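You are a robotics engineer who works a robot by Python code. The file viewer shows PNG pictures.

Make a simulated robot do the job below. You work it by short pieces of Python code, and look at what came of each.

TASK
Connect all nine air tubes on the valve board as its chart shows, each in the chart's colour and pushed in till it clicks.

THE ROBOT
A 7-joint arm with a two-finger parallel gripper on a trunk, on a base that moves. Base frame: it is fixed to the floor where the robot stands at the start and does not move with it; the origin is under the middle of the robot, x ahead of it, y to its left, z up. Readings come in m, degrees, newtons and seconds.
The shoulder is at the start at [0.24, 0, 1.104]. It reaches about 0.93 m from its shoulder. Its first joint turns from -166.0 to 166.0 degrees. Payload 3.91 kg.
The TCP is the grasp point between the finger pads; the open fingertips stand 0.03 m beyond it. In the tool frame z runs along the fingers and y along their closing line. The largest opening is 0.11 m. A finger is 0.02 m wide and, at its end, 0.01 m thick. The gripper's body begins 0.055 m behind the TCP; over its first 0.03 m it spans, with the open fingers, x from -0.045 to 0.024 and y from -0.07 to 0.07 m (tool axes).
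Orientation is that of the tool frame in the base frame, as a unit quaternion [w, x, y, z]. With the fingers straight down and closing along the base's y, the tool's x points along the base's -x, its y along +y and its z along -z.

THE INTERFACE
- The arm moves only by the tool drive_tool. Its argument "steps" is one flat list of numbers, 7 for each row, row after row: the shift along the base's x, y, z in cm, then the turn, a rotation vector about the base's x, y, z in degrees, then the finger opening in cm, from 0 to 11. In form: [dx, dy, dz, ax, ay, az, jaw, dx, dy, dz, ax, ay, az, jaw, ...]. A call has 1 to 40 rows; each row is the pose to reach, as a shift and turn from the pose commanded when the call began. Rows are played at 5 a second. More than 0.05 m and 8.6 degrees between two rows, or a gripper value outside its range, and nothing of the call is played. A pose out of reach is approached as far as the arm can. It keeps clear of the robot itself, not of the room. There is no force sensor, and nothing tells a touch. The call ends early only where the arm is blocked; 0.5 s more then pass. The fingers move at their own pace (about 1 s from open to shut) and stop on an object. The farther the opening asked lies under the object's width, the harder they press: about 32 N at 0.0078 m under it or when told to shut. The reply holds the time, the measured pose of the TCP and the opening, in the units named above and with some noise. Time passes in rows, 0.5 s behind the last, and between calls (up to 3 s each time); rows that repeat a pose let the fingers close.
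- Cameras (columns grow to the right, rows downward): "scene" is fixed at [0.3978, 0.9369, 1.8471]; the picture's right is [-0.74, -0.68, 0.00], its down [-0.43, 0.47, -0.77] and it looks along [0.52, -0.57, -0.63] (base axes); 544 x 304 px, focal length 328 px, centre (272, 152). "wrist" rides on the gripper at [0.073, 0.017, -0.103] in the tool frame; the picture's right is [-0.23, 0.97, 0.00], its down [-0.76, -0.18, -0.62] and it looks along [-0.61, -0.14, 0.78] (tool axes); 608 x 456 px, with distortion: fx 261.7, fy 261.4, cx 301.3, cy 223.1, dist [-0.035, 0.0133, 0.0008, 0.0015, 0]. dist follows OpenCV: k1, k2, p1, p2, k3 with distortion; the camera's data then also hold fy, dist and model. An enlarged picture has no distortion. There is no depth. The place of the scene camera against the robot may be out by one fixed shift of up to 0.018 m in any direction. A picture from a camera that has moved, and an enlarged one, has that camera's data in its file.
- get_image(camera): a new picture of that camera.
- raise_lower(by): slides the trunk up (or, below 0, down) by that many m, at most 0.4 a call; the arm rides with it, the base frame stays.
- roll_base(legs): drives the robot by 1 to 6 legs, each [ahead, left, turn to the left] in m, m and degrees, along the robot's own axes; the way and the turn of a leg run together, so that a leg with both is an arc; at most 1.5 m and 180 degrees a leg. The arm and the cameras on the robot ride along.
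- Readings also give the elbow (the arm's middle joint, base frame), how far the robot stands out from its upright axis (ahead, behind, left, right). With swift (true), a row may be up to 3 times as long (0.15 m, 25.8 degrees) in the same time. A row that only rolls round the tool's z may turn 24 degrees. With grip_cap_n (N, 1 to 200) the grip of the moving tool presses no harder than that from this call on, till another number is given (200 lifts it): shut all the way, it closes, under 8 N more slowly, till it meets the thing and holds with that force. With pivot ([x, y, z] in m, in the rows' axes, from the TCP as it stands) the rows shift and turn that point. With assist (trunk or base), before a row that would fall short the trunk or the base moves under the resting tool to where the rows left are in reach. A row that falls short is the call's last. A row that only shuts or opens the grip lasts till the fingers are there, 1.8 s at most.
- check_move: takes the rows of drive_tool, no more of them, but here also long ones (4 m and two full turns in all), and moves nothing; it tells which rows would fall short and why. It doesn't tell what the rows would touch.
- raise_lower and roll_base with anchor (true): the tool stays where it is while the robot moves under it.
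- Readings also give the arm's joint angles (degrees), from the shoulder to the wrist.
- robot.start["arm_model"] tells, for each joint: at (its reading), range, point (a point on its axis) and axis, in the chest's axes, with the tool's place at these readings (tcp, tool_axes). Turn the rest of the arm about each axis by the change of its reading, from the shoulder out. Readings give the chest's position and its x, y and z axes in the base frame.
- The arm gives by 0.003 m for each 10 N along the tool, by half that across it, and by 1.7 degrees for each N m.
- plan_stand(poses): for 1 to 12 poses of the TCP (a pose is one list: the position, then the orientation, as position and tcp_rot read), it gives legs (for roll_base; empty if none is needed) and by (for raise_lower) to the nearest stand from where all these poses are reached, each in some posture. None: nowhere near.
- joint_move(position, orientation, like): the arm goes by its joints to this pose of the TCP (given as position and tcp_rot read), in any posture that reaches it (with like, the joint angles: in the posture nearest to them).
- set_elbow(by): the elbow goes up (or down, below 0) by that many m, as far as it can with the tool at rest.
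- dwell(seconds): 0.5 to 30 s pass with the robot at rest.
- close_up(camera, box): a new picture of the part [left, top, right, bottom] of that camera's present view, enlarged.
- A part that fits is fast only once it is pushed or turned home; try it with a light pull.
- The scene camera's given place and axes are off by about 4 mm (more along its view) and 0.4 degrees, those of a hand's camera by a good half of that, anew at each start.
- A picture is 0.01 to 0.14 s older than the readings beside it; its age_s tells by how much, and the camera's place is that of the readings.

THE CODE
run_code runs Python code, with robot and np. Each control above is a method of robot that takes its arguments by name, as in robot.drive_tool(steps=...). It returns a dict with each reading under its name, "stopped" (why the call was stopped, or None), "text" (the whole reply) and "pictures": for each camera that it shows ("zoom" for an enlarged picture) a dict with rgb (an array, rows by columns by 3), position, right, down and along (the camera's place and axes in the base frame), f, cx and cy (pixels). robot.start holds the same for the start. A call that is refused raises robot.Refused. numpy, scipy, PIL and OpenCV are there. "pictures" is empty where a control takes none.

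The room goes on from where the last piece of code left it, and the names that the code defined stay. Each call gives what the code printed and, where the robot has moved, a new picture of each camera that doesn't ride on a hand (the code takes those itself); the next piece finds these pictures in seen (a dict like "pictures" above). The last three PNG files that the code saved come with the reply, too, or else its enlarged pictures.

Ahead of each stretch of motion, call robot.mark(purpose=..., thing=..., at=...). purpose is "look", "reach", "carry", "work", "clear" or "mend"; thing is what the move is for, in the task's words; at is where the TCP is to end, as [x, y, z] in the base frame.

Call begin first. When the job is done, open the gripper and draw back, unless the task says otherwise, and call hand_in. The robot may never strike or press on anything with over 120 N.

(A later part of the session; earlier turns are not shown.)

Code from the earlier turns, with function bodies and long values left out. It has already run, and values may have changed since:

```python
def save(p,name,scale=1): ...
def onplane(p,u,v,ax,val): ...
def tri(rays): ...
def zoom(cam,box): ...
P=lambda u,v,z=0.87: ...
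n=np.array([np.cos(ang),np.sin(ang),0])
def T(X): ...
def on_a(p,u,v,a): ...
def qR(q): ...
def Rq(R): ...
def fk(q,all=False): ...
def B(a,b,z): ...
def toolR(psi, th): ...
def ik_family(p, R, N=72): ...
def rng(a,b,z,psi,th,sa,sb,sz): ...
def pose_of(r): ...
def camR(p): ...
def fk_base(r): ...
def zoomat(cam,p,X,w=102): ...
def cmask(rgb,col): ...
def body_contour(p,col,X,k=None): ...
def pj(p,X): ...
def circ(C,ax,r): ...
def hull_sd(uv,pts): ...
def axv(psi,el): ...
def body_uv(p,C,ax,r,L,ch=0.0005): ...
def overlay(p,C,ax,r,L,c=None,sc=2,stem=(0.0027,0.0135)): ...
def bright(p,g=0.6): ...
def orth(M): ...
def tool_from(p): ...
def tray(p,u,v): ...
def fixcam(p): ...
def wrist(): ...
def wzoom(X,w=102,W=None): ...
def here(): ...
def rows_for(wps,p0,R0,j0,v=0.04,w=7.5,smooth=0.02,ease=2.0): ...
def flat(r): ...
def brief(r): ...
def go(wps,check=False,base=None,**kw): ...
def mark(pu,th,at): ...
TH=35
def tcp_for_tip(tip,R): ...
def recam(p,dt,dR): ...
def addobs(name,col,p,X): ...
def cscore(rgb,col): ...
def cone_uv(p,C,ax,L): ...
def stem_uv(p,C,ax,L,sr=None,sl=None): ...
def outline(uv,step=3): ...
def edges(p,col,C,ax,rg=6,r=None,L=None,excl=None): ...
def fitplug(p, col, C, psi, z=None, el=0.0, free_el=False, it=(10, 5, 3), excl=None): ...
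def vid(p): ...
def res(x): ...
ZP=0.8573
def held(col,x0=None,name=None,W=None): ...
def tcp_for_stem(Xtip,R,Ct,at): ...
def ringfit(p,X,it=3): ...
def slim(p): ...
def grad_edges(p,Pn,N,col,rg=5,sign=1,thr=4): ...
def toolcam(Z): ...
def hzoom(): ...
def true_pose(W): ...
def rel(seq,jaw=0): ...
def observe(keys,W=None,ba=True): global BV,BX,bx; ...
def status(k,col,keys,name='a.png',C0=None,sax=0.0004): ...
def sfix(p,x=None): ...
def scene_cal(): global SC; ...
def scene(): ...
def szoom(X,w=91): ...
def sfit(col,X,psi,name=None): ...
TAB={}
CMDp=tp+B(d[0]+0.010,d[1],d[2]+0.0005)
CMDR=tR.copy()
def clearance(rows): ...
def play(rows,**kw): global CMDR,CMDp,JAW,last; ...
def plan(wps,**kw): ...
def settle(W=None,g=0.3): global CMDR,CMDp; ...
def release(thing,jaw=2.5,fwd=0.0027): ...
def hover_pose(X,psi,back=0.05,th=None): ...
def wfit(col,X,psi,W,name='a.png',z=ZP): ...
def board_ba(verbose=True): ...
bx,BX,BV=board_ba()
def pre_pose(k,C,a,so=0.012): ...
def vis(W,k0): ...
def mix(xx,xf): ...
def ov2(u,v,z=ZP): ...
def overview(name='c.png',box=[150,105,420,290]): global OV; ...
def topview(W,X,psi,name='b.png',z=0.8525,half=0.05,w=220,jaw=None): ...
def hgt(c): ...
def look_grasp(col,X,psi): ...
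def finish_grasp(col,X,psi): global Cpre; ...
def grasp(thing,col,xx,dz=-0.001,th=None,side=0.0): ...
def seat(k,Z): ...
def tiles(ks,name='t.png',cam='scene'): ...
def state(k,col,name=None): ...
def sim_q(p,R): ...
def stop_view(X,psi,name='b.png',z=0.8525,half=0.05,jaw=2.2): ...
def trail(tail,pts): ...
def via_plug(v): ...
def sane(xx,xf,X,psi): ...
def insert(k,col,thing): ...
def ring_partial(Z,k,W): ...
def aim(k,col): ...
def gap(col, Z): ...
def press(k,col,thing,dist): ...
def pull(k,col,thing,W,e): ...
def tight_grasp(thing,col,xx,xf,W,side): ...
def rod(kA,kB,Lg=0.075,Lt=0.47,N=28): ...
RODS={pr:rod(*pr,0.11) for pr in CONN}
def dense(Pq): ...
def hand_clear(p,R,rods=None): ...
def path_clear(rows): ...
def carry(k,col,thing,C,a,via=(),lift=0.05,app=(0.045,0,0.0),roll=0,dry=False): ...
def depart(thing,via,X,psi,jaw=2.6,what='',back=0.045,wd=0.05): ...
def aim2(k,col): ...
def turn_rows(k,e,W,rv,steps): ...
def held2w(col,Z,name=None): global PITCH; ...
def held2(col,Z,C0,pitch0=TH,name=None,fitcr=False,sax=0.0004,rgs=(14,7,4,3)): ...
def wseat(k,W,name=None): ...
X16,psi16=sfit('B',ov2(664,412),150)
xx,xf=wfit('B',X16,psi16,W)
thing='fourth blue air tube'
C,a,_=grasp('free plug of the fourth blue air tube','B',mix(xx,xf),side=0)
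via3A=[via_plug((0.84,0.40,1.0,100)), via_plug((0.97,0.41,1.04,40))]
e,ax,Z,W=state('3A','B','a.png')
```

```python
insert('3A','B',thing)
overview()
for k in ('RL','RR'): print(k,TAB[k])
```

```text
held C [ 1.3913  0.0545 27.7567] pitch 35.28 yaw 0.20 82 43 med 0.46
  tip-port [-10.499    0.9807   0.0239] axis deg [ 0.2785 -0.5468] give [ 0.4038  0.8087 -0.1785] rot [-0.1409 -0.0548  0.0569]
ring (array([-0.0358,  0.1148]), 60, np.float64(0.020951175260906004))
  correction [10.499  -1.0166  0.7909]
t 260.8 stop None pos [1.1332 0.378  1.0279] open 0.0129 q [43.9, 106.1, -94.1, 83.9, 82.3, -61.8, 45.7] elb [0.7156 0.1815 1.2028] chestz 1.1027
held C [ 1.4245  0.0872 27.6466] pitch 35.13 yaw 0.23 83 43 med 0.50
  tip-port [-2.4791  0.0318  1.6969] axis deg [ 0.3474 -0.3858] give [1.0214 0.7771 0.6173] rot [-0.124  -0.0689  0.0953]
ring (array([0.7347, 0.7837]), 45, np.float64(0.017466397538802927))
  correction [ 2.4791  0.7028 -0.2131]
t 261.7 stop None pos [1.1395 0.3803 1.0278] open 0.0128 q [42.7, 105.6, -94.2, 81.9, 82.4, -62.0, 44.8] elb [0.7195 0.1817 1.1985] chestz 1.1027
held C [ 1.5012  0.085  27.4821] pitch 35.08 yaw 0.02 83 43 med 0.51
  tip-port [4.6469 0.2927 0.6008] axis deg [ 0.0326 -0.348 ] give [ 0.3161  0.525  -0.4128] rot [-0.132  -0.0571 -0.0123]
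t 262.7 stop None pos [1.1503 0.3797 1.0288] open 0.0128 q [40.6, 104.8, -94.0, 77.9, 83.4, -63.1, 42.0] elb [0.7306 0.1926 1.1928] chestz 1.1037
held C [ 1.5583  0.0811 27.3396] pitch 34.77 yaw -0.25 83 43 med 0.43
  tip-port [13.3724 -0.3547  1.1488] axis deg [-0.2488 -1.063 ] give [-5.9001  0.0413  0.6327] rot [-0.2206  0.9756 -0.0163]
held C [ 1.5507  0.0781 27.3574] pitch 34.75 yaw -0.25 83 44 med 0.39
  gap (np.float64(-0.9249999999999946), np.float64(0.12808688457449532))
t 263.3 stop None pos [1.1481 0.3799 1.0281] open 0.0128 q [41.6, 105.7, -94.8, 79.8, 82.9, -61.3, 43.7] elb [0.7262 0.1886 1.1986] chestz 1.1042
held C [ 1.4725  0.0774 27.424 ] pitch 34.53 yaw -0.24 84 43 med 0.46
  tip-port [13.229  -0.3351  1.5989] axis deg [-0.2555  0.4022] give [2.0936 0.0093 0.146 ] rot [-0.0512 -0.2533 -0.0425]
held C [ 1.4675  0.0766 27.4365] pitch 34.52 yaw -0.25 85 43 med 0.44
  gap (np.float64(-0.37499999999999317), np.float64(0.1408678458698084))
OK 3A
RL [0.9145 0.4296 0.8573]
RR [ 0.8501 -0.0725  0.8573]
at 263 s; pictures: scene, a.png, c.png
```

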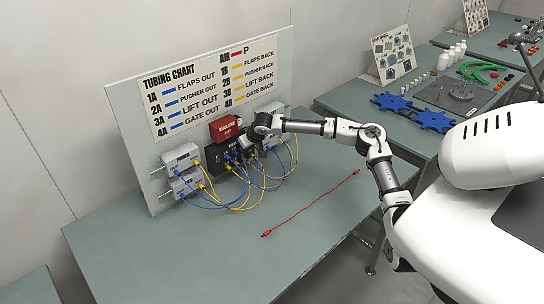

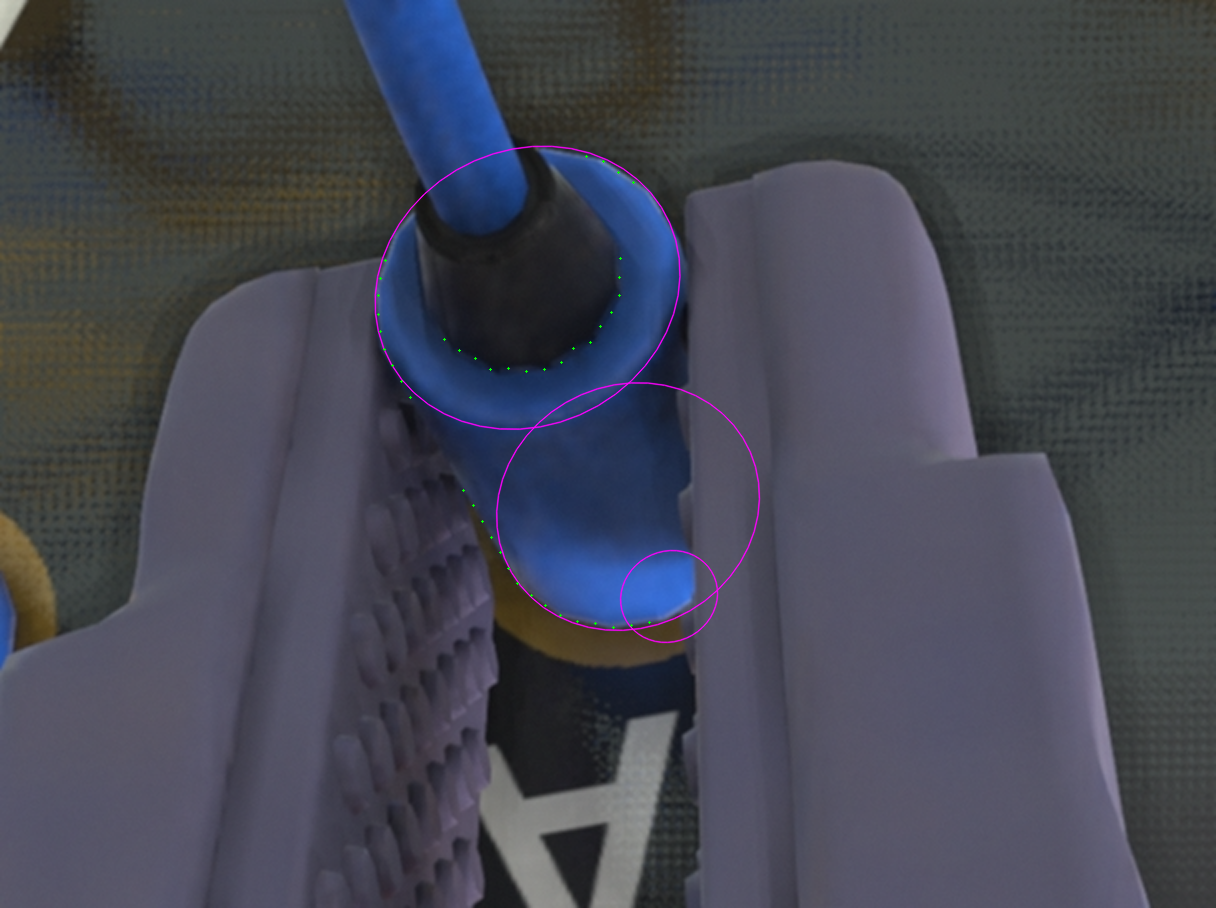

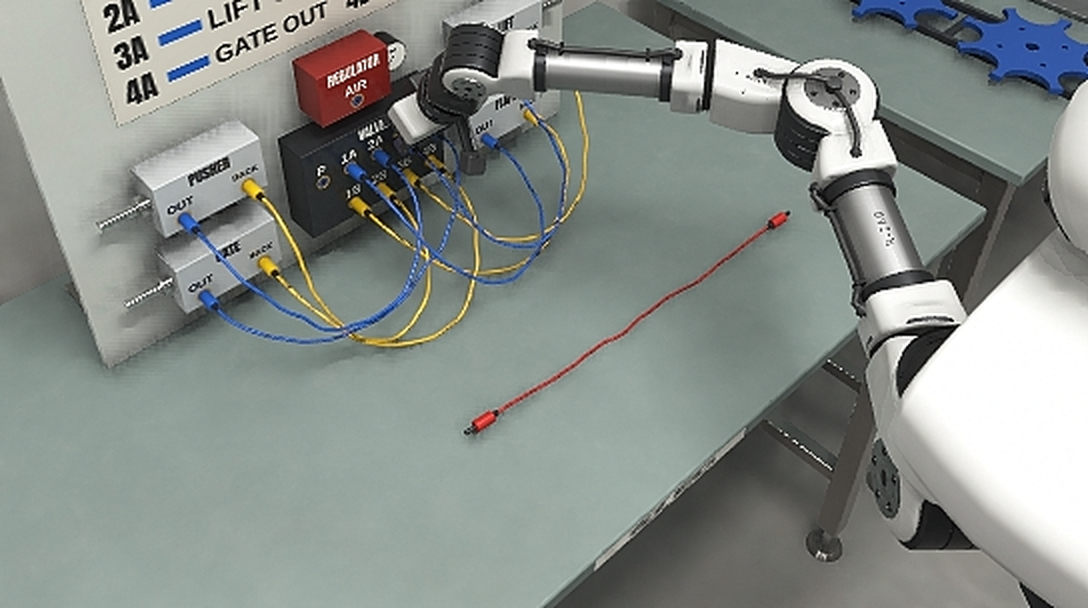

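```python
X17,psi17=sfit('R',TAB['RL'],85)
X18,psi18=sfit('R',TAB['RR'],-97)
print(T(X17),psi17,T(X18),psi18)
```

```text
scene plug [0.8719 0.5155 0.8573] 81.84258062049854 37 0.54
scene plug [0.8525 0.0101 0.8573] -96.72541898071408 24 0.46
[0.8719 0.5155 0.8573] 81.84258062049854 [0.8525 0.0101 0.8573] -96.72541898071408
at 263 s; pictures: 985_zoom.png, 987_zoom.png
```

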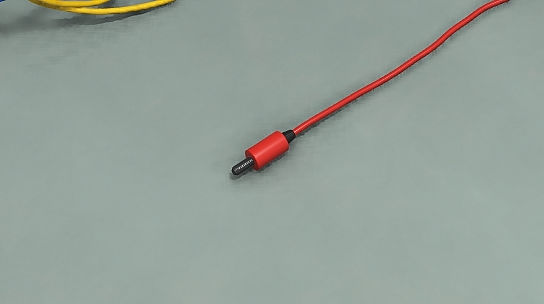

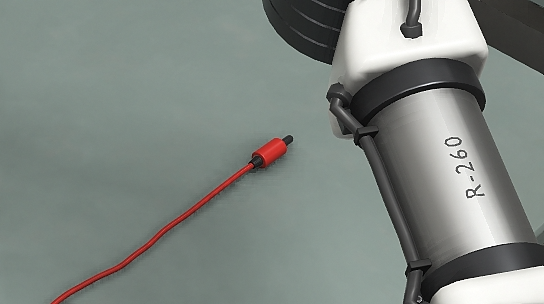

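```python
tail=T(X18)[:2]
for pts in ([(0.872,0.5155,0.857),(0.872,0.5155,0.91),(0.97,0.52,1.03),(1.10,0.50,1.02),(1.165,0.5,1.003)],):
    o,h=trail(tail,pts);print(o[-1],h)
print(BX['AIR'],T(BX['AIR']),T(BX['P']))
```

```text
[0.8907 0.1461] -133.2837658813438
[1.2131 0.3251 1.094 ] [1.1763 0.4398 1.094 ] [1.1763 0.4997 1.0033]
at 263 s; pictures: none, as the robot has not moved
```

```python
for (aa,bb) in ((0.89,0.146),(0.93,0.15),(0.88,0.12)):
    for ps in (-105,-120,-135,-145):
        print(aa,bb,ps,sim_q(*hover_pose(B(aa,bb,ZP),ps,0)))
print(sim_q(*hover_pose(X17,psi17,0)))
```

```text
0.89 0.146 -105 [(40, [52, 123, -130, 107, 93, -74, 144]), (50, [57, 116, -122, 107, 87, -82, 144]), (60, [61, 109, -114, 107, 81, -90, 143]), (70, [64, 102, -107, 107, 75, -97, 142]), (80, [66, 94, -101, 107, 68, -105, 139]), (90, [67, 86, -95, 107, 61, -112, 135])]
0.89 0.146 -120 [(40, [49, 121, -132, 99, 101, -79, 150]), (50, [54, 115, -123, 99, 95, -86, 151]), (60, [58, 108, -115, 99, 88, -94, 152]), (70, [61, 101, -108, 99, 81, -102, 151]), (80, [62, 94, -101, 99, 75, -109, 149])]
0.89 0.146 -135 [(30, [40, 123, -144, 91, 117, -77, 154]), (40, [46, 118, -133, 91, 109, -84, 157]), (50, [51, 113, -124, 91, 102, -91, 159]), (60, [55, 107, -116, 91, 95, -98, 160]), (70, [58, 100, -108, 91, 88, -105, 160]), (80, [60, 93, -101, 91, 81, -112, 159])]
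0.89 0.146 -145 [(30, [40, 121, -144, 86, 122, -81, 158]), (40, [46, 117, -134, 86, 114, -87, 161]), (50, [50, 112, -125, 86, 107, -93, 163]), (60, [54, 106, -116, 86, 100, -100, 165]), (70, [57, 99, -109, 86, 93, -106, 166]), (80, [58, 93, -101, 86, 85, -113, 166])]
0.93 0.15 -105 [(40, [47, 121, -132, 98, 95, -75, 141]), (50, [52, 115, -123, 98, 88, -82, 141]), (60, [56, 108, -115, 98, 82, -90, 140]), (70, [59, 101, -108, 98, 75, -97, 139]), (80, [60, 94, -101, 98, 68, -104, 136]), (90, [61, 86, -94, 98, 61, -111, 133])]
0.93 0.15 -120 [(30, [37, 123, -144, 90, 110, -74, 145]), (40, [43, 118, -134, 90, 103, -81, 147]), (50, [48, 113, -124, 90, 96, -87, 148]), (60, [52, 106, -116, 90, 89, -95, 148]), (70, [55, 100, -108, 90, 82, -102, 147]), (80, [57, 93, -101, 90, 74, -108, 146])]
0.93 0.15 -135 [(30, [36, 120, -145, 81, 118, -80, 150]), (40, [41, 115, -135, 81, 111, -86, 153]), (50, [46, 110, -126, 81, 103, -92, 155]), (60, [49, 105, -117, 81, 95, -99, 156]), (70, [52, 99, -109, 81, 88, -105, 156]), (80, [54, 92, -101, 81, 80, -112, 155])]
0.93 0.15 -145 [(30, [35, 117, -146, 76, 123, -84, 154]), (40, [40, 113, -136, 76, 115, -89, 157]), (50, [44, 109, -126, 76, 107, -95, 159]), (60, [48, 104, -117, 76, 100, -101, 161]), (70, [50, 98, -109, 76, 92, -107, 162]), (80, [52, 92, -101, 76, 84, -113, 161])]
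0.88 0.12 -105 [(40, [55, 123, -130, 107, 91, -73, 142]), (50, [61, 117, -122, 107, 85, -81, 142]), (60, [65, 109, -114, 107, 79, -89, 141]), (70, [68, 102, -107, 107, 73, -96, 139]), (80, [70, 94, -101, 107, 67, -104, 136]), (90, [71, 86, -95, 107, 60, -111, 133])]
0.88 0.12 -120 [(40, [52, 121, -132, 100, 100, -78, 149]), (50, [57, 115, -123, 100, 93, -86, 149]), (60, [61, 108, -115, 100, 87, -93, 149]), (70, [64, 101, -108, 100, 80, -101, 148]), (80, [66, 94, -101, 100, 73, -108, 147])]
0.88 0.12 -135 [(30, [43, 123, -143, 92, 115, -76, 152]), (40, [50, 119, -133, 92, 108, -83, 155]), (50, [55, 113, -124, 92, 101, -90, 156]), (60, [58, 107, -116, 92, 94, -97, 157]), (70, [61, 100, -108, 92, 87, -104, 157]), (80, [63, 93, -101, 92, 79, -111, 156])]
0.88 0.12 -145 [(30, [43, 121, -144, 86, 120, -80, 156]), (40, [49, 117, -134, 86, 113, -86, 159]), (50, [53, 112, -125, 86, 105, -92, 161]), (60, [57, 106, -116, 86, 98, -99, 163]), (70, [60, 99, -108, 86, 91, -106, 163]), (80, [61, 93, -101, 86, 84, -113, 163])]
[(50, [51, 119, -120, 119, 147, -28, -65]), (60, [55, 111, -113, 119, 131, -33, -52]), (70, [58, 103, -107, 119, 119, -40, -44]), (80, [60, 95, -101, 119, 110, -48, -39]), (90, [61, 86, -96, 119, 103, -56, -36]), (100, [62, 78, -91, 119, 97, -65, -34]), (110, [62, 69, -86, 119, 92, -74, -33])]
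at 263 s; pictures: none, as the robot has not moved
```

```python
W=depart('fourth blue air tube in 3A',[(0.99,0.42,1.085,20),(0.90,0.46,1.00,62)],X17,psi17,jaw=2.6,what='left plug of the red air tube',back=0.04)
RODS[('LO','3A')]=rod('LO','3A',0.11)
xx,xf=wfit('R',X17,psi17,W)
print(xx,xf,sane(xx,xf,X17,psi17))
save(W,'b.png',1)
```

```text
16 every row is in reach ('face mm', [8, 19, 38, 65, 98, 130, 156, 173, 182, 191, 200, 210, 218, 226, 232, 234], 'body', 31, 'table', 34)
tube clearance {('4A', 'GO'): (15, 0, 0), ('2A', 'PO'): (15, 0, 0)}
t 264.4 stop None pos [1.1507 0.3804 1.0266] open 0.0245 q [41.2, 105.3, -94.6, 78.9, 83.4, -61.5, 42.9] elb [0.7257 0.1886 1.1964] chestz 1.1029
16 every row is in reach ('face mm', [5, 16, 35, 63, 96, 130, 156, 173, 182, 191, 200, 210, 218, 226, 232, 234], 'body', 28, 'table', 34)
t 268.1 stop None pos [0.8691 0.4761 0.9132] open 0.0257 q [64.4, 82.0, -89.0, 119.2, 103.3, -65.6, -36.4] elb [0.6289 0.0854 1.0553] chestz 1.1046
err [-1.2202  0.3187 -0.0352] [ 0.0052 -0.1458  0.0069]
plug [0.8706 0.5166 0.8573] 81.16 131 0.83 | free [0.8704 0.5151 0.8581] [81.3078  0.8179] 0.3
[0.9161 0.4308 0.8573 1.4165 0.    ] [0.9158 0.4293 0.8581 1.4191 0.0143] True
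at 268 s; pictures: scene, a.png, b.png
```

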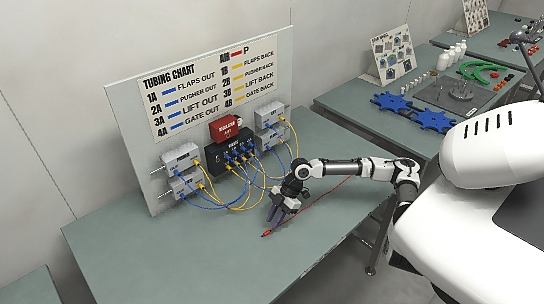

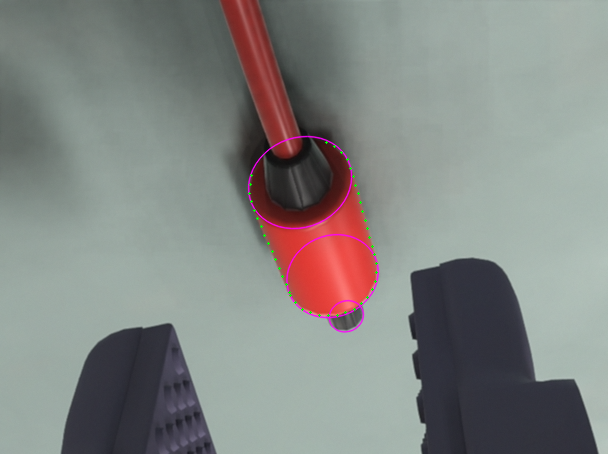

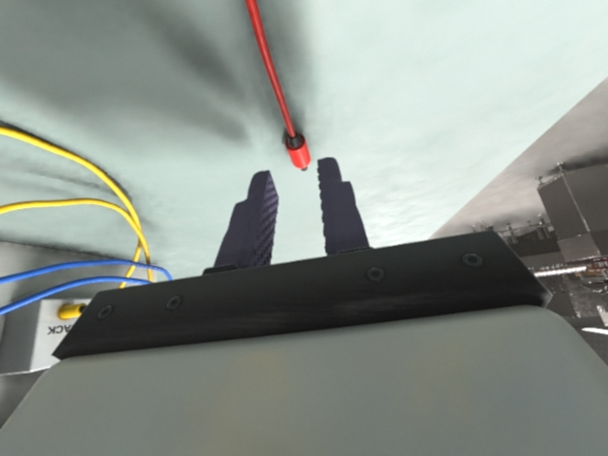

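```python
PITCH=35
thing='red air tube'
C,a,_=grasp('left plug of the red air tube','R',mix(xx,xf),side=0)
C,a,_=held2w('R',hzoom(),name='a.png')
viaP=[via_plug((0.93,0.52,1.0,45))]
carry('P','R',thing,C,a,via=viaP,lift=0.05,app=(0.06,0,0.012),dry=True)
```

```text
5 every row is in reach ('face mm', [235, 235, 235, 235, 235], 'body', 234, 'table', 0)
t 269.6 stop None pos [0.8695 0.4981 0.881 ] open 0.0257 q [61.8, 79.5, -92.8, 119.0, 97.9, -62.5, -33.6] elb [0.64   0.0956 1.0387] chestz 1.1046
err [-0.0863  0.2388 -0.3331] [-0.0354 -0.1505 -0.1465]
in tool [-0.0522 -0.2097 28.6923] [-0.5794  0.0061 28.7741] [81.229   0.6148] 0.44 h mm 1.22
t 270.3 stop None pos [0.8694 0.4982 0.8809] open 0.0123 q [61.8, 79.5, -92.8, 119.0, 97.9, -62.5, -33.6] elb [0.64   0.0956 1.0387] chestz 1.1046
held C [-0.1299 -0.081  28.6938] pitch 34.55 yaw -0.08 94 42 med 0.47
held C [-0.1599 -0.0874 28.7384] pitch 34.50 yaw -0.05 94 41 med 0.49
19 every row is in reach ('face mm', [235, 235, 233, 228, 221, 216, 211, 205, 194, 179, 159, 140, 121, 103, 85, 66, 47, 33, 28], 'body', 51, 'table', 7)
tube clearance {('FO', '1A'): (15, 0, 17)}
at 270 s; pictures: scene, g.png, a.png
```

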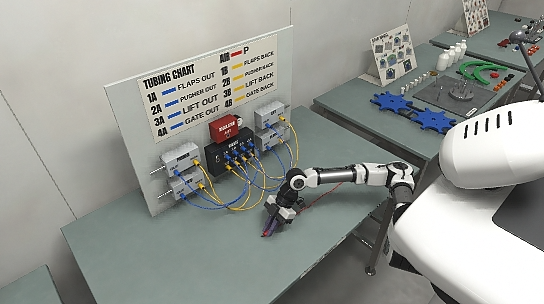

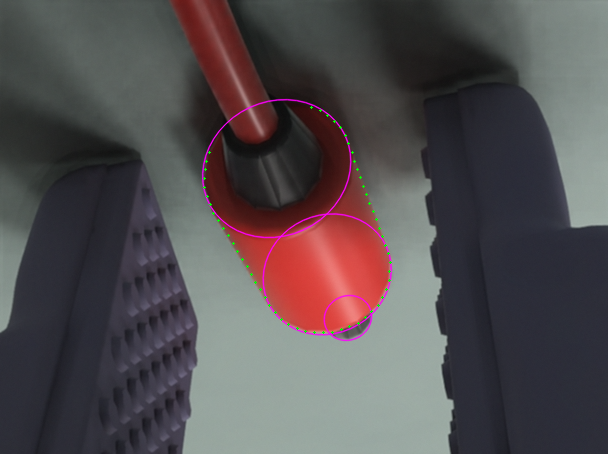

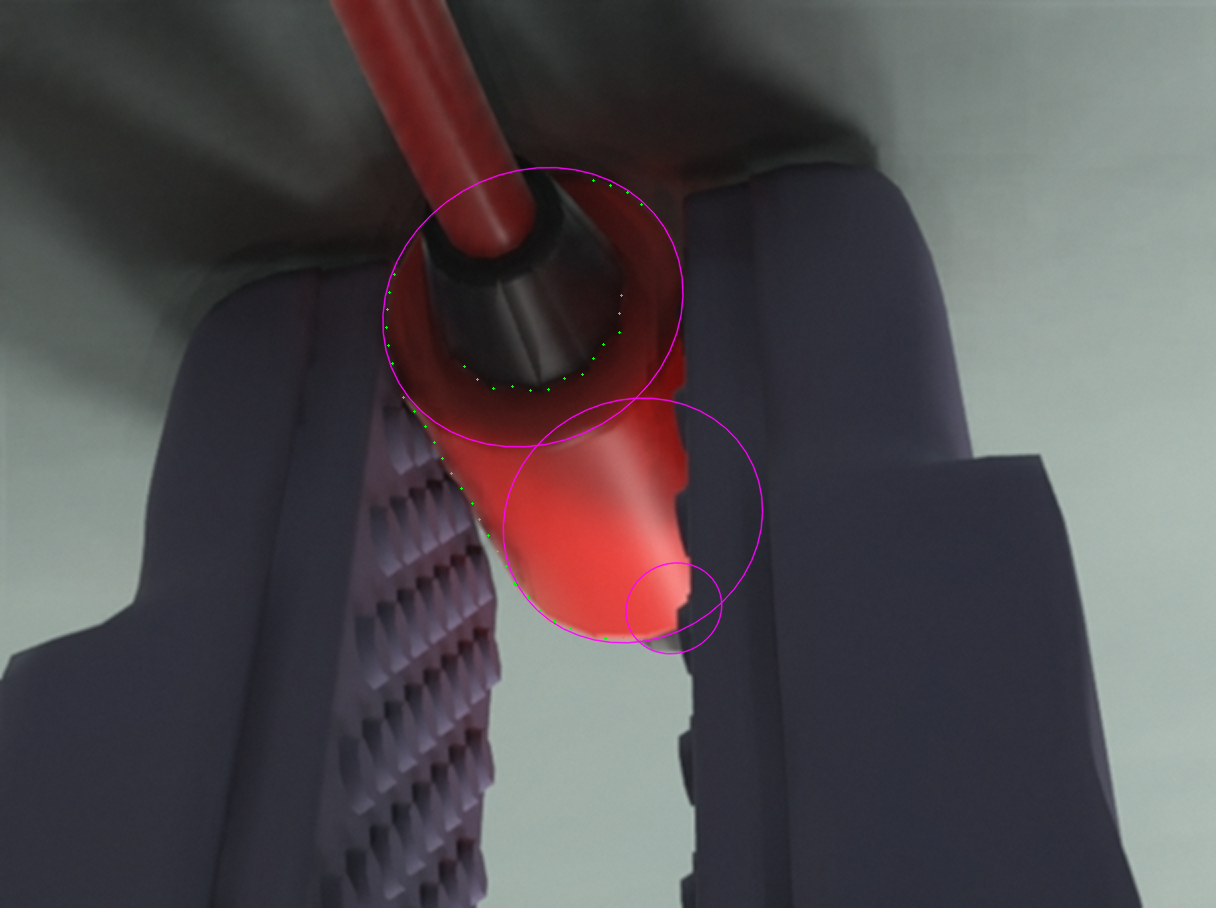

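```python
W=carry('P','R',thing,C,a,via=viaP,lift=0.05,app=(0.06,0,0.012))
e,ax,Z,W=state('P','R','a.png')
overview()
```

```text
19 every row is in reach ('face mm', [235, 235, 233, 228, 221, 216, 211, 205, 194, 179, 159, 140, 121, 103, 85, 66, 47, 33, 28], 'body', 51, 'table', 7)
tube clearance {('FO', '1A'): (15, 0, 17)}
t 274.4 stop None pos [1.1235 0.5    1.0274] open 0.0123 q [31.8, 105.4, -93.2, 83.5, 77.5, -67.7, 57.1] elb [0.7561 0.2389 1.1955] chestz 1.101
err [-0.0168  0.4569 -1.2778] [ 0.3911 -0.03    0.0616]
held C [ 0.0744 -0.014  28.4931] pitch 34.63 yaw -0.41 88 44 med 0.55
  tip-port [-11.3525   0.5733  -0.5739] axis deg [-0.348  -0.1411] give [-0.0117  0.3198 -0.8945] rot [0.2745 0.0053 0.0431]
at 274 s; pictures: scene, b.png, a.png, c.png
```

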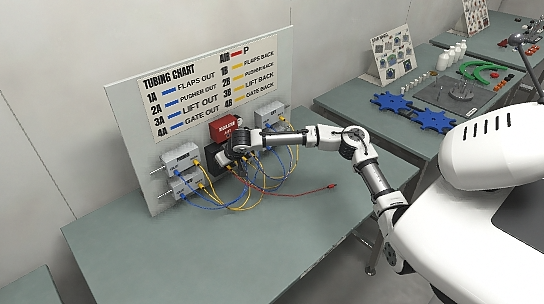

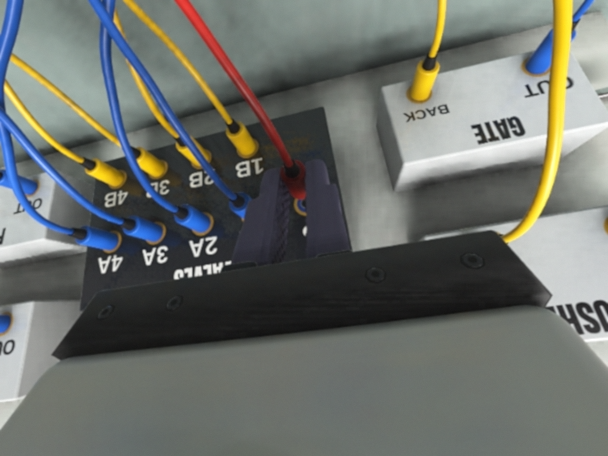

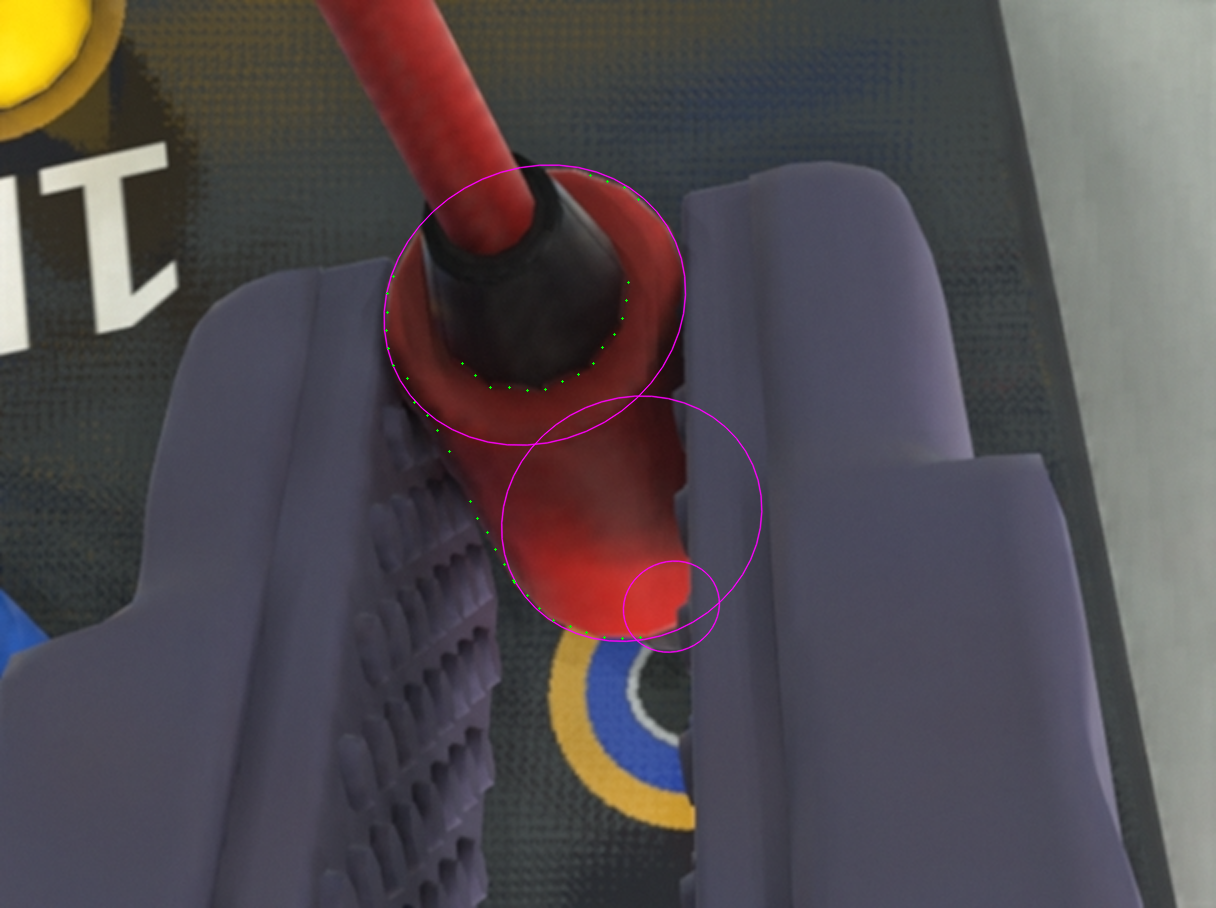

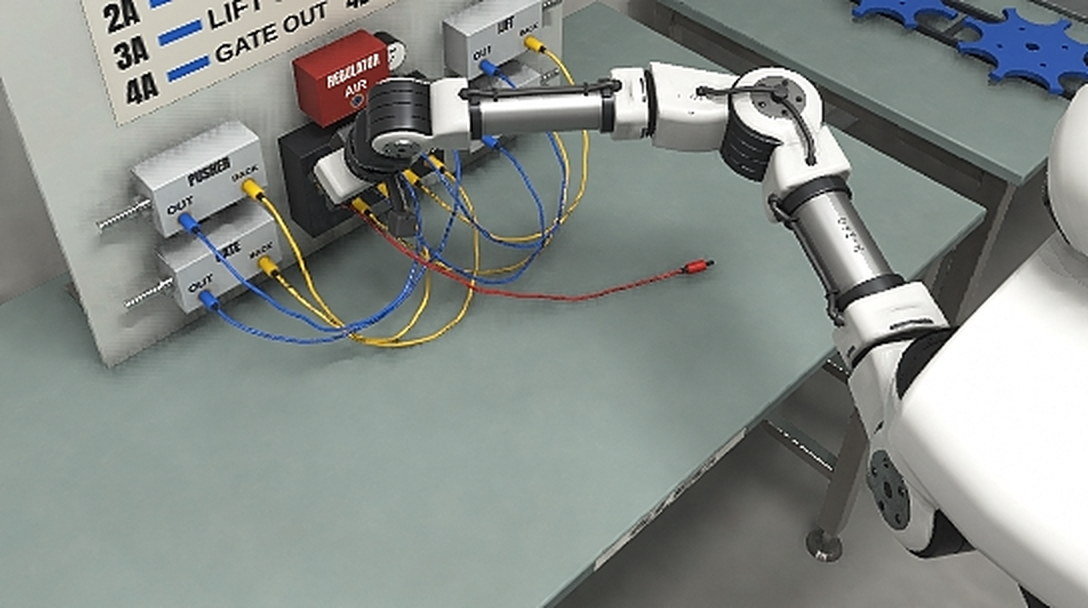

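```python
insert('P','R',thing)
overview()
```

```text
held C [-0.0037 -0.0262 28.6394] pitch 34.52 yaw -0.42 90 44 med 0.61
  tip-port [-11.2053   0.5571  -0.6004] axis deg [-0.3583 -0.0309] give [-0.0117  0.3198 -0.8945] rot [0.2745 0.0053 0.0431]
ring (array([ 0.1049, -1.2465]), 58, np.float64(0.015600279417812835))
  correction [11.2053 -0.4523  0.0539]
t 275.7 stop None pos [1.1388 0.4989 1.0278] open 0.0123 q [29.8, 104.4, -93.1, 78.9, 77.8, -67.7, 54.3] elb [0.7596 0.2518 1.1888] chestz 1.101
held C [ 0.2361  0.0762 27.827 ] pitch 34.19 yaw -0.31 86 44 med 0.64
  tip-port [5.3911 0.4829 1.0122] axis deg [-0.2176 -0.0119] give [0.6625 0.5249 0.2053] rot [0.2825 0.3165 0.0715]
t 276.5 stop None pos [1.1478 0.4995 1.0272] open 0.0123 q [27.8, 103.8, -93.2, 75.1, 78.4, -68.6, 51.8] elb [0.7687 0.2612 1.1836] chestz 1.1018
held C [ 0.3528  0.0548 27.7472] pitch 33.68 yaw -0.29 83 44 med 0.56
  tip-port [13.284  -0.6928  0.9202] axis deg [-0.3407 -0.142 ] give [-6.5405 -0.289   0.3445] rot [-0.3291  0.9643 -0.0673]
held C [ 0.3576  0.0568 27.7384] pitch 33.68 yaw -0.29 83 44 med 0.52
  gap (np.float64(-0.6499999999999939), np.float64(0.06782042004440862))
t 277.2 stop None pos [1.149  0.4994 1.0267] open 0.0123 q [28.8, 103.9, -93.6, 77.3, 77.2, -67.2, 53.6] elb [0.7651 0.255  1.191 ] chestz 1.1063
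held C [ 0.1555  0.0558 28.0571] pitch 33.86 yaw -0.09 87 45 med 0.76
  tip-port [14.5191 -0.1791  0.7418] axis deg [-0.152   0.7135] give [ 3.2619  0.0774 -0.3553] rot [-0.1684 -0.0748 -0.0825]
held C [ 0.0797  0.0326 28.1947] pitch 33.79 yaw -0.09 87 45 med 0.74
  gap (np.float64(-0.299999999999993), np.float64(0.06606992034958134))
OK P
at 277 s; pictures: scene, a.png, c.png
```

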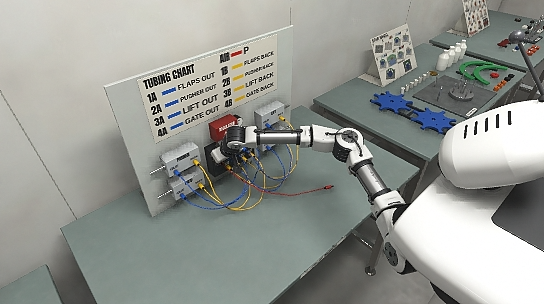

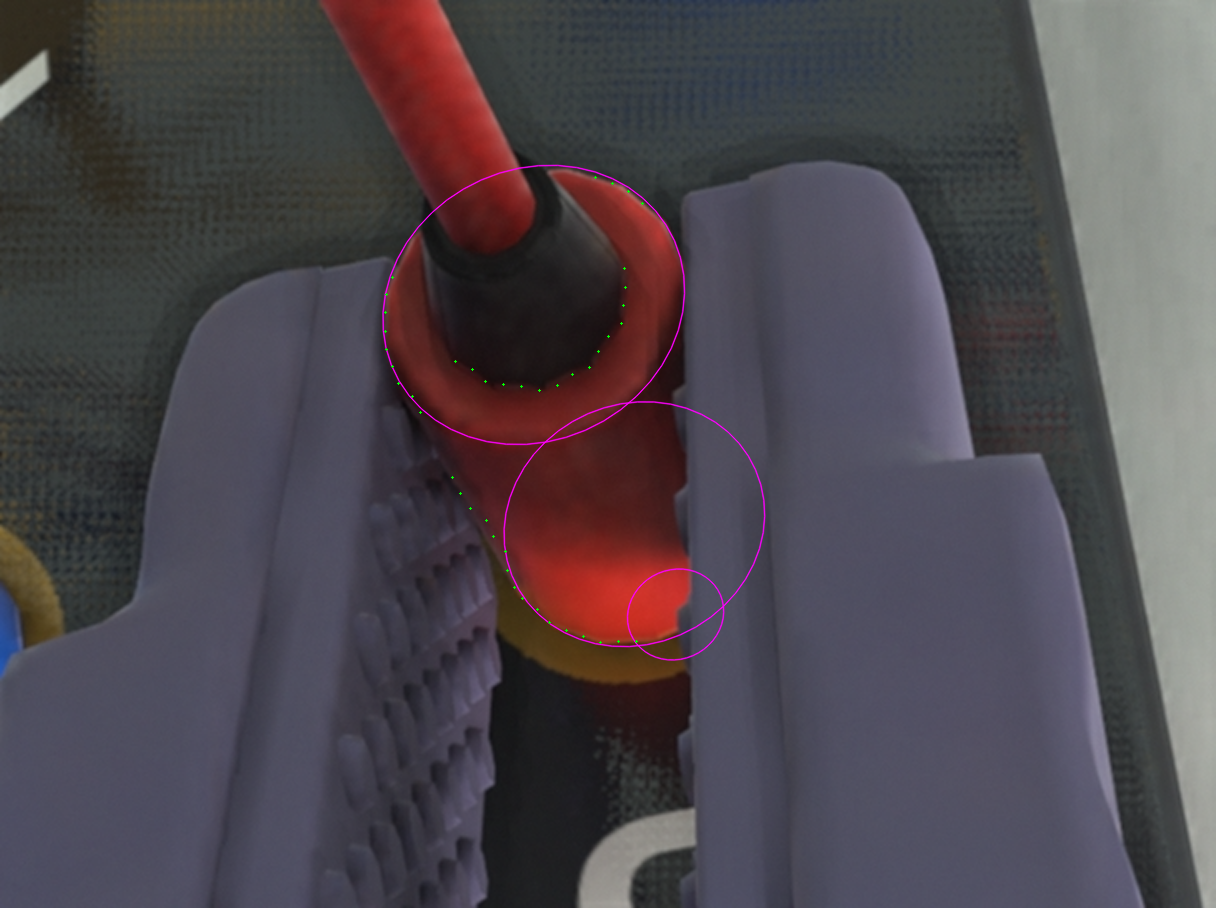

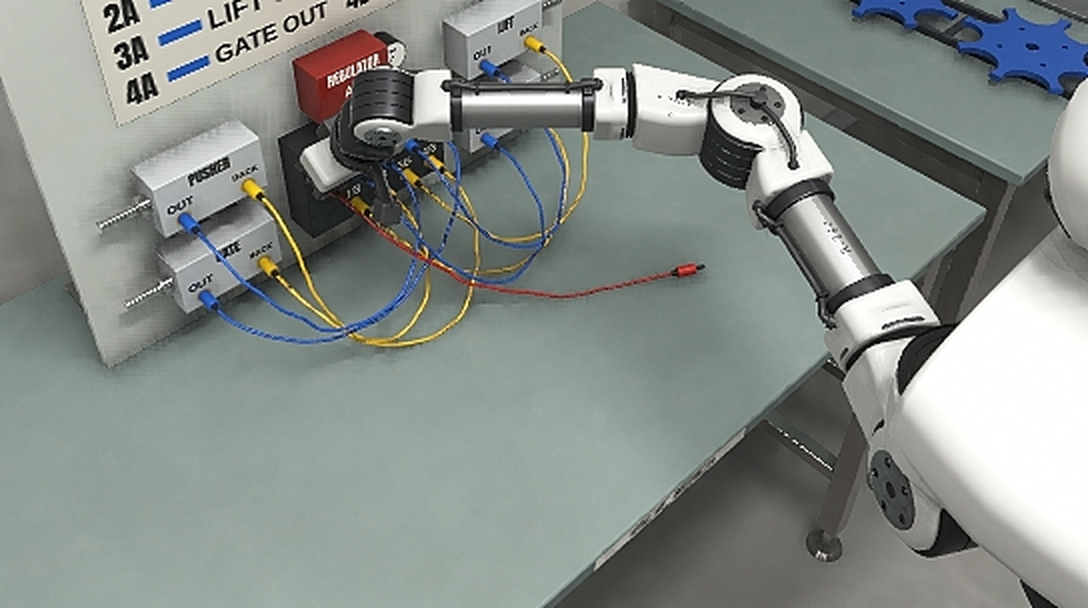

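```python
X18,psi18=sfit('R',ov2(686,270),-120,name='a.png')
print(sim_q(*hover_pose(X18,psi18,0)))
via18=[(1.0,0.43,1.12,-35),(0.93,0.27,1.05,-90)]
hov,Rg=hover_pose(X18,psi18,0.04)
rows=plan([(CMDp-0.05*CMDR[:,2]-0.005*n,CMDR,2.5,0.025)]+[(B(*v[:3]),toolR(v[3],TH),2.6) for v in via18]+[(hov,Rg,2.6)])
print(path_clear(rows), T(hov))
```

```text
scene plug [0.8743 0.1716 0.8573] -121.25339594480461 29 0.54
[(40, [48, 122, -131, 103, 102, -79, 155]), (50, [53, 115, -123, 103, 96, -87, 157]), (60, [57, 109, -115, 103, 90, -95, 157]), (70, [60, 101, -108, 103, 84, -103, 157]), (80, [62, 94, -101, 103, 77, -110, 155])]
20 every row is in reach ('face mm', [9, 20, 37, 59, 84, 110, 133, 148, 151, 153, 156, 160, 165, 170, 177, 179, 174, 166, 162, 161], 'body', 32, 'table', 34)
{('FO', '1A'): (15, 0, 0)} [0.8917 0.2078 0.9146]
at 277 s; pictures: scene, a.png
```

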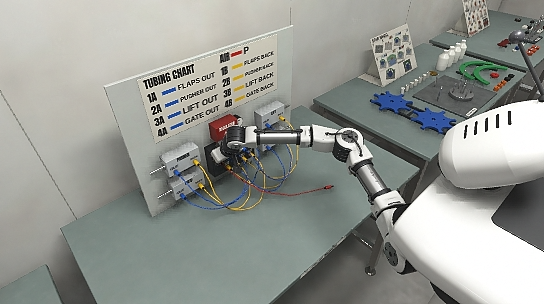

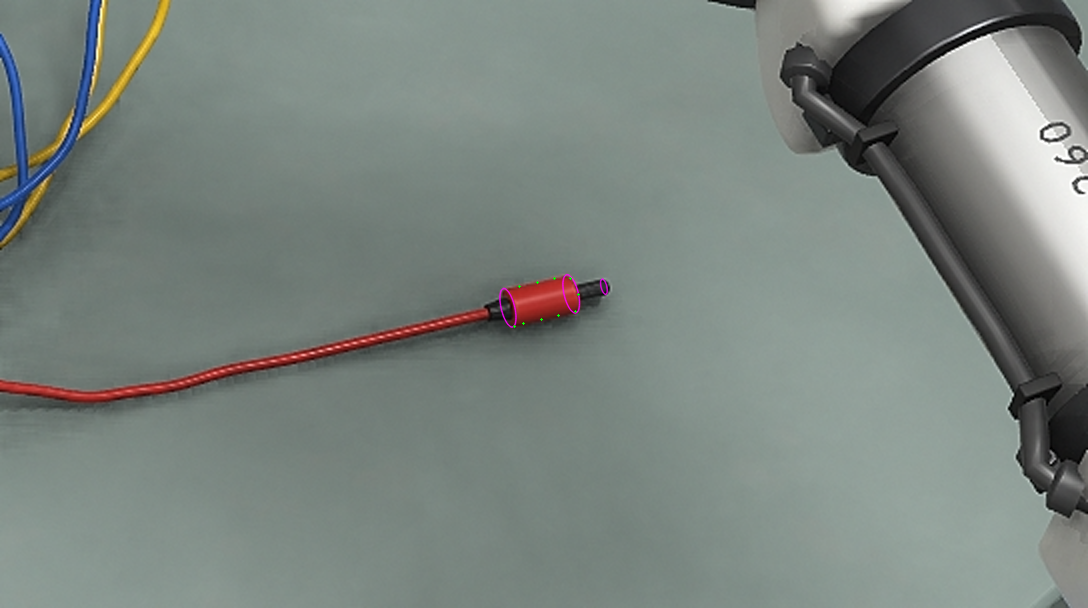

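```python
print(T(ov2(500,283)),T(ov2(535,262)),T(ov2(560,296)))
via18=[(1.0,0.43,1.095,-35),(0.92,0.28,1.03,-90)]
W=depart('red air tube in P',via18,X18,psi18,jaw=2.6,what='free plug of the red air tube',back=0.04)
xx,xf=wfit('R',X18,psi18,W)
print(xx,xf,sane(xx,xf,X18,psi18))
save(W,'b.png',1)
overview()
```

```text
[1.0162 0.3616 0.8573] [1.0136 0.3035 0.8573] [0.9497 0.3212 0.8573]
20 every row is in reach ('face mm', [9, 20, 37, 59, 84, 110, 133, 149, 154, 157, 161, 166, 172, 179, 186, 186, 178, 169, 163, 161], 'body', 32, 'table', 34)
tube clearance {('FO', '1A'): (15, 0, 0)}
t 278.0 stop None pos [1.1502 0.5    1.0266] open 0.0254 q [28.6, 103.7, -93.6, 76.8, 77.1, -67.2, 53.3] elb [0.7661 0.2564 1.1858] chestz 1.1061
20 every row is in reach ('face mm', [6, 17, 34, 56, 82, 109, 133, 149, 154, 157, 161, 166, 172, 179, 186, 186, 178, 169, 163, 161], 'body', 29, 'table', 34)
t 282.5 stop None pos [0.893  0.2069 0.914 ] open 0.0254 q [57.2, 104.4, -105.7, 101.5, 87.9, -104.6, 156.7] elb [0.6611 0.1156 1.1879] chestz 1.106
err [ 1.3743 -1.5489  0.1611] [-0.0158  0.2756 -0.0137]
plug [0.8741 0.1692 0.8573] -121.27 131 0.61 | free [0.875  0.1707 0.8583] [-121.3379   -0.2106] 0.29
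[ 0.8863  0.0847  0.8573 -2.1165  0.    ] [ 0.8873  0.086   0.8583 -2.1177 -0.0037] True
at 282 s; pictures: scene, a.png, b.png, c.png
```

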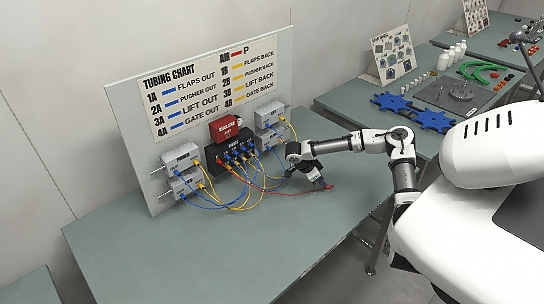

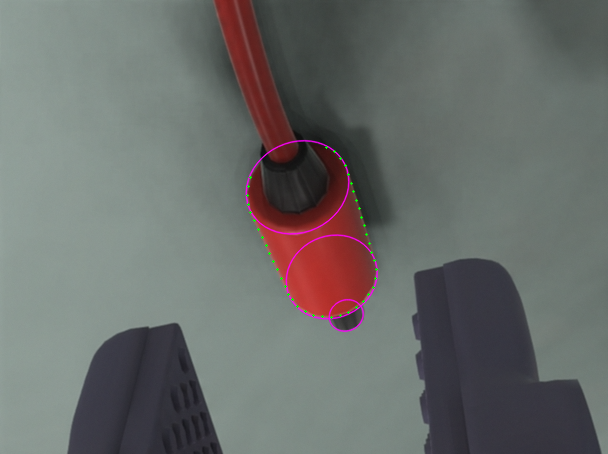

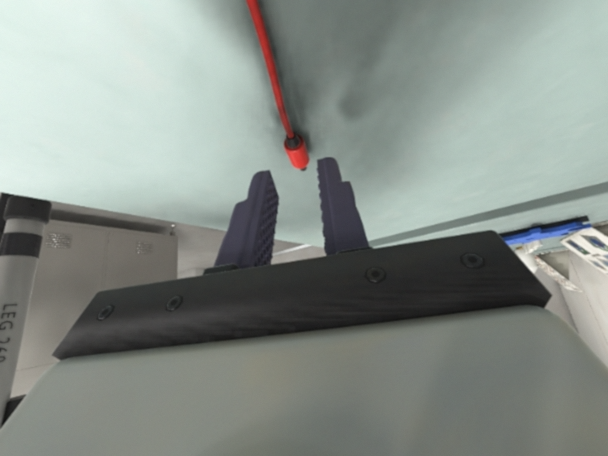

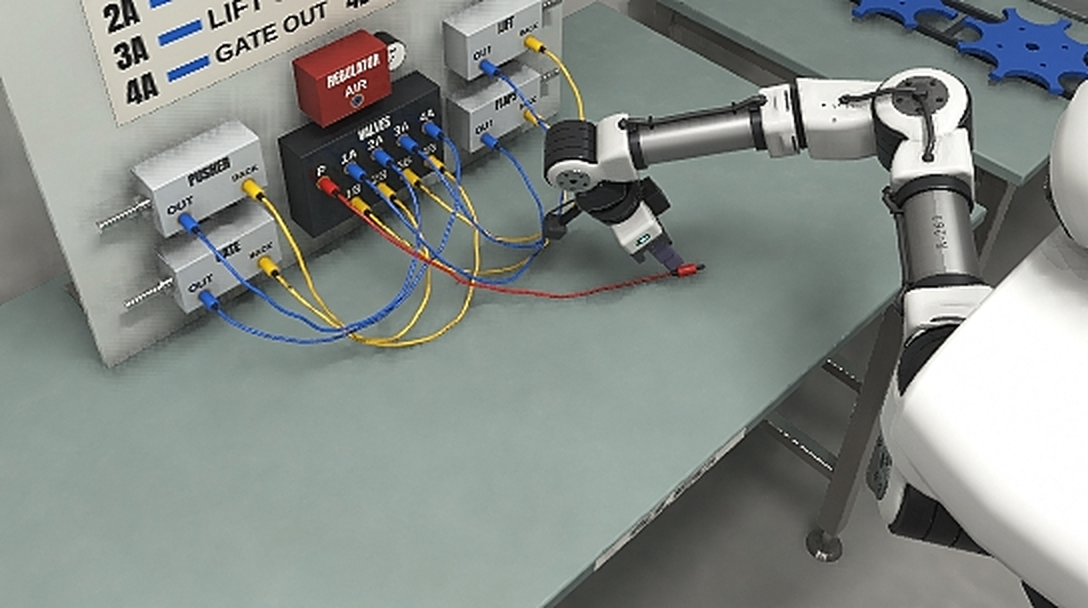

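```python
PITCH=35
C,a,_=grasp('free plug of the red air tube','R',mix(xx,xf),side=0)
C,a,_=held2w('R',hzoom(),name='a.png')
viaA=[via_plug((0.91,0.24,1.01,-82)),via_plug((0.99,0.38,1.09,-30))]
carry('AIR','R',thing,C,a,via=viaA,lift=0.05,app=(0.05,0,0.003),dry=True)
```

```text
5 every row is in reach ('face mm', [161, 164, 167, 170, 171], 'body', 161, 'table', 0)
t 283.9 stop None pos [0.8842 0.1857 0.8809] open 0.0254 q [59.6, 101.8, -108.3, 102.2, 84.0, -102.0, 155.9] elb [0.6505 0.1032 1.1681] chestz 1.106
err [ 1.451  -0.9667  0.98  ] [0.0254 0.252  0.0835]
in tool [-0.2154 -1.9903 29.9921] [ 0.2468 -1.6538 29.8504] [-121.1186    0.8559] 0.61 h mm 0.06
t 284.7 stop None pos [0.8841 0.1857 0.8808] open 0.0127 q [59.6, 101.8, -108.3, 102.2, 84.0, -102.0, 155.9] elb [0.6482 0.1043 1.1667] chestz 1.106
held C [ 0.3834  0.0709 28.9454] pitch 35.14 yaw -0.16 95 42 med 0.42
held C [ 0.4342  0.0827 28.8533] pitch 35.19 yaw -0.18 95 43 med 0.34
22 every row is in reach ('face mm', [170, 169, 171, 179, 192, 202, 204, 202, 198, 193, 189, 186, 184, 178, 166, 145, 118, 91, 68, 47, 33, 27], 'body', 52, 'table', 8)
tube clearance {}
at 285 s; pictures: scene, g.png, a.png
```

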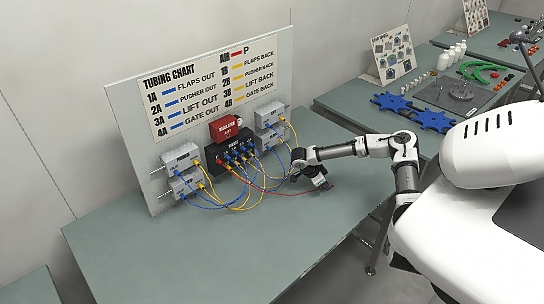

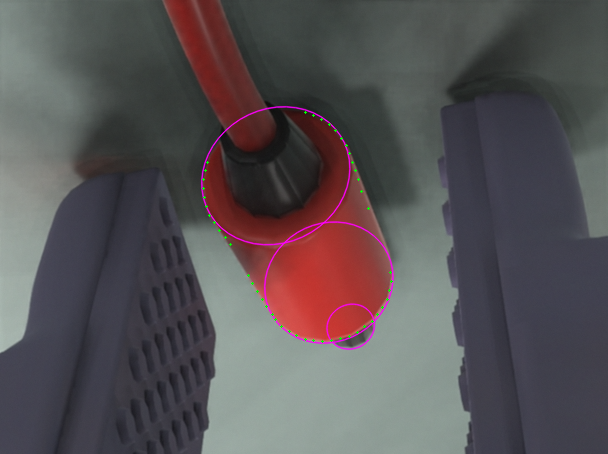

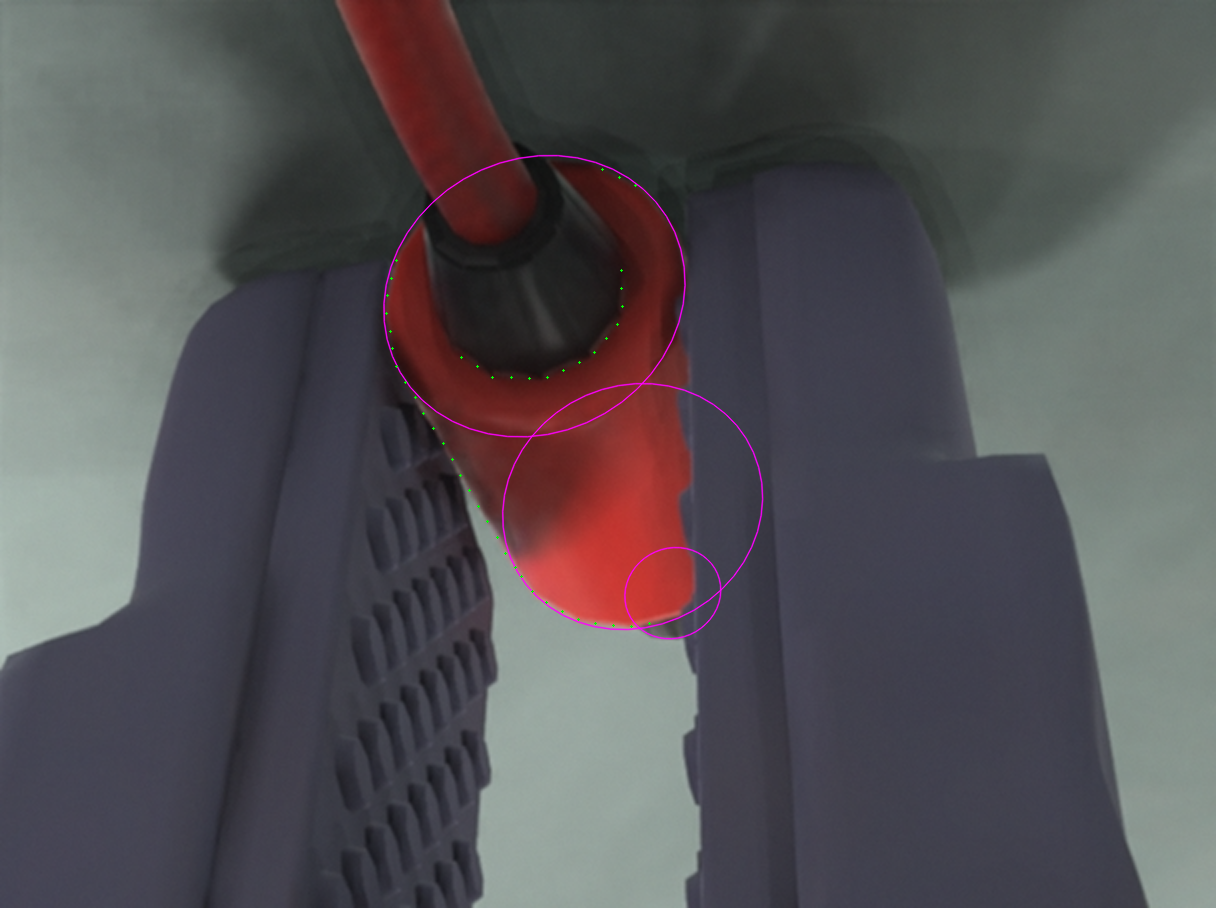

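```python
W=carry('AIR','R',thing,C,a,via=viaA,lift=0.05,app=(0.05,0,0.003))
e,ax,Z,W=state('AIR','R','a.png')
print(ring_partial(Z,'AIR',W))
overview()
```

```text
22 every row is in reach ('face mm', [170, 169, 171, 179, 192, 202, 204, 202, 198, 193, 189, 186, 184, 178, 166, 145, 118, 91, 68, 47, 33, 27], 'body', 52, 'table', 8)
tube clearance {}
t 289.4 stop None pos [1.124  0.4409 1.1181] open 0.0127 q [37.0, 105.0, -79.9, 80.2, 78.4, -77.4, 46.2] elb [0.7377 0.2104 1.2016] chestz 1.1031
err [0.8216 0.8342 0.3188] [ 0.0536  0.2012 -0.0848]
held C [ 0.2576 -0.0187 29.3173] pitch 34.70 yaw -0.89 87 43 med 0.65
  tip-port [-9.8572  0.3648  0.8084] axis deg [-0.9721  0.2796] give [0.5751 0.584  0.2232] rot [ 0.0238  0.1438 -0.0594]
(array([0.1157, 1.436 ]), 64, np.float64(0.017586992308916884))
at 289 s; pictures: scene, b.png, a.png, c.png
```

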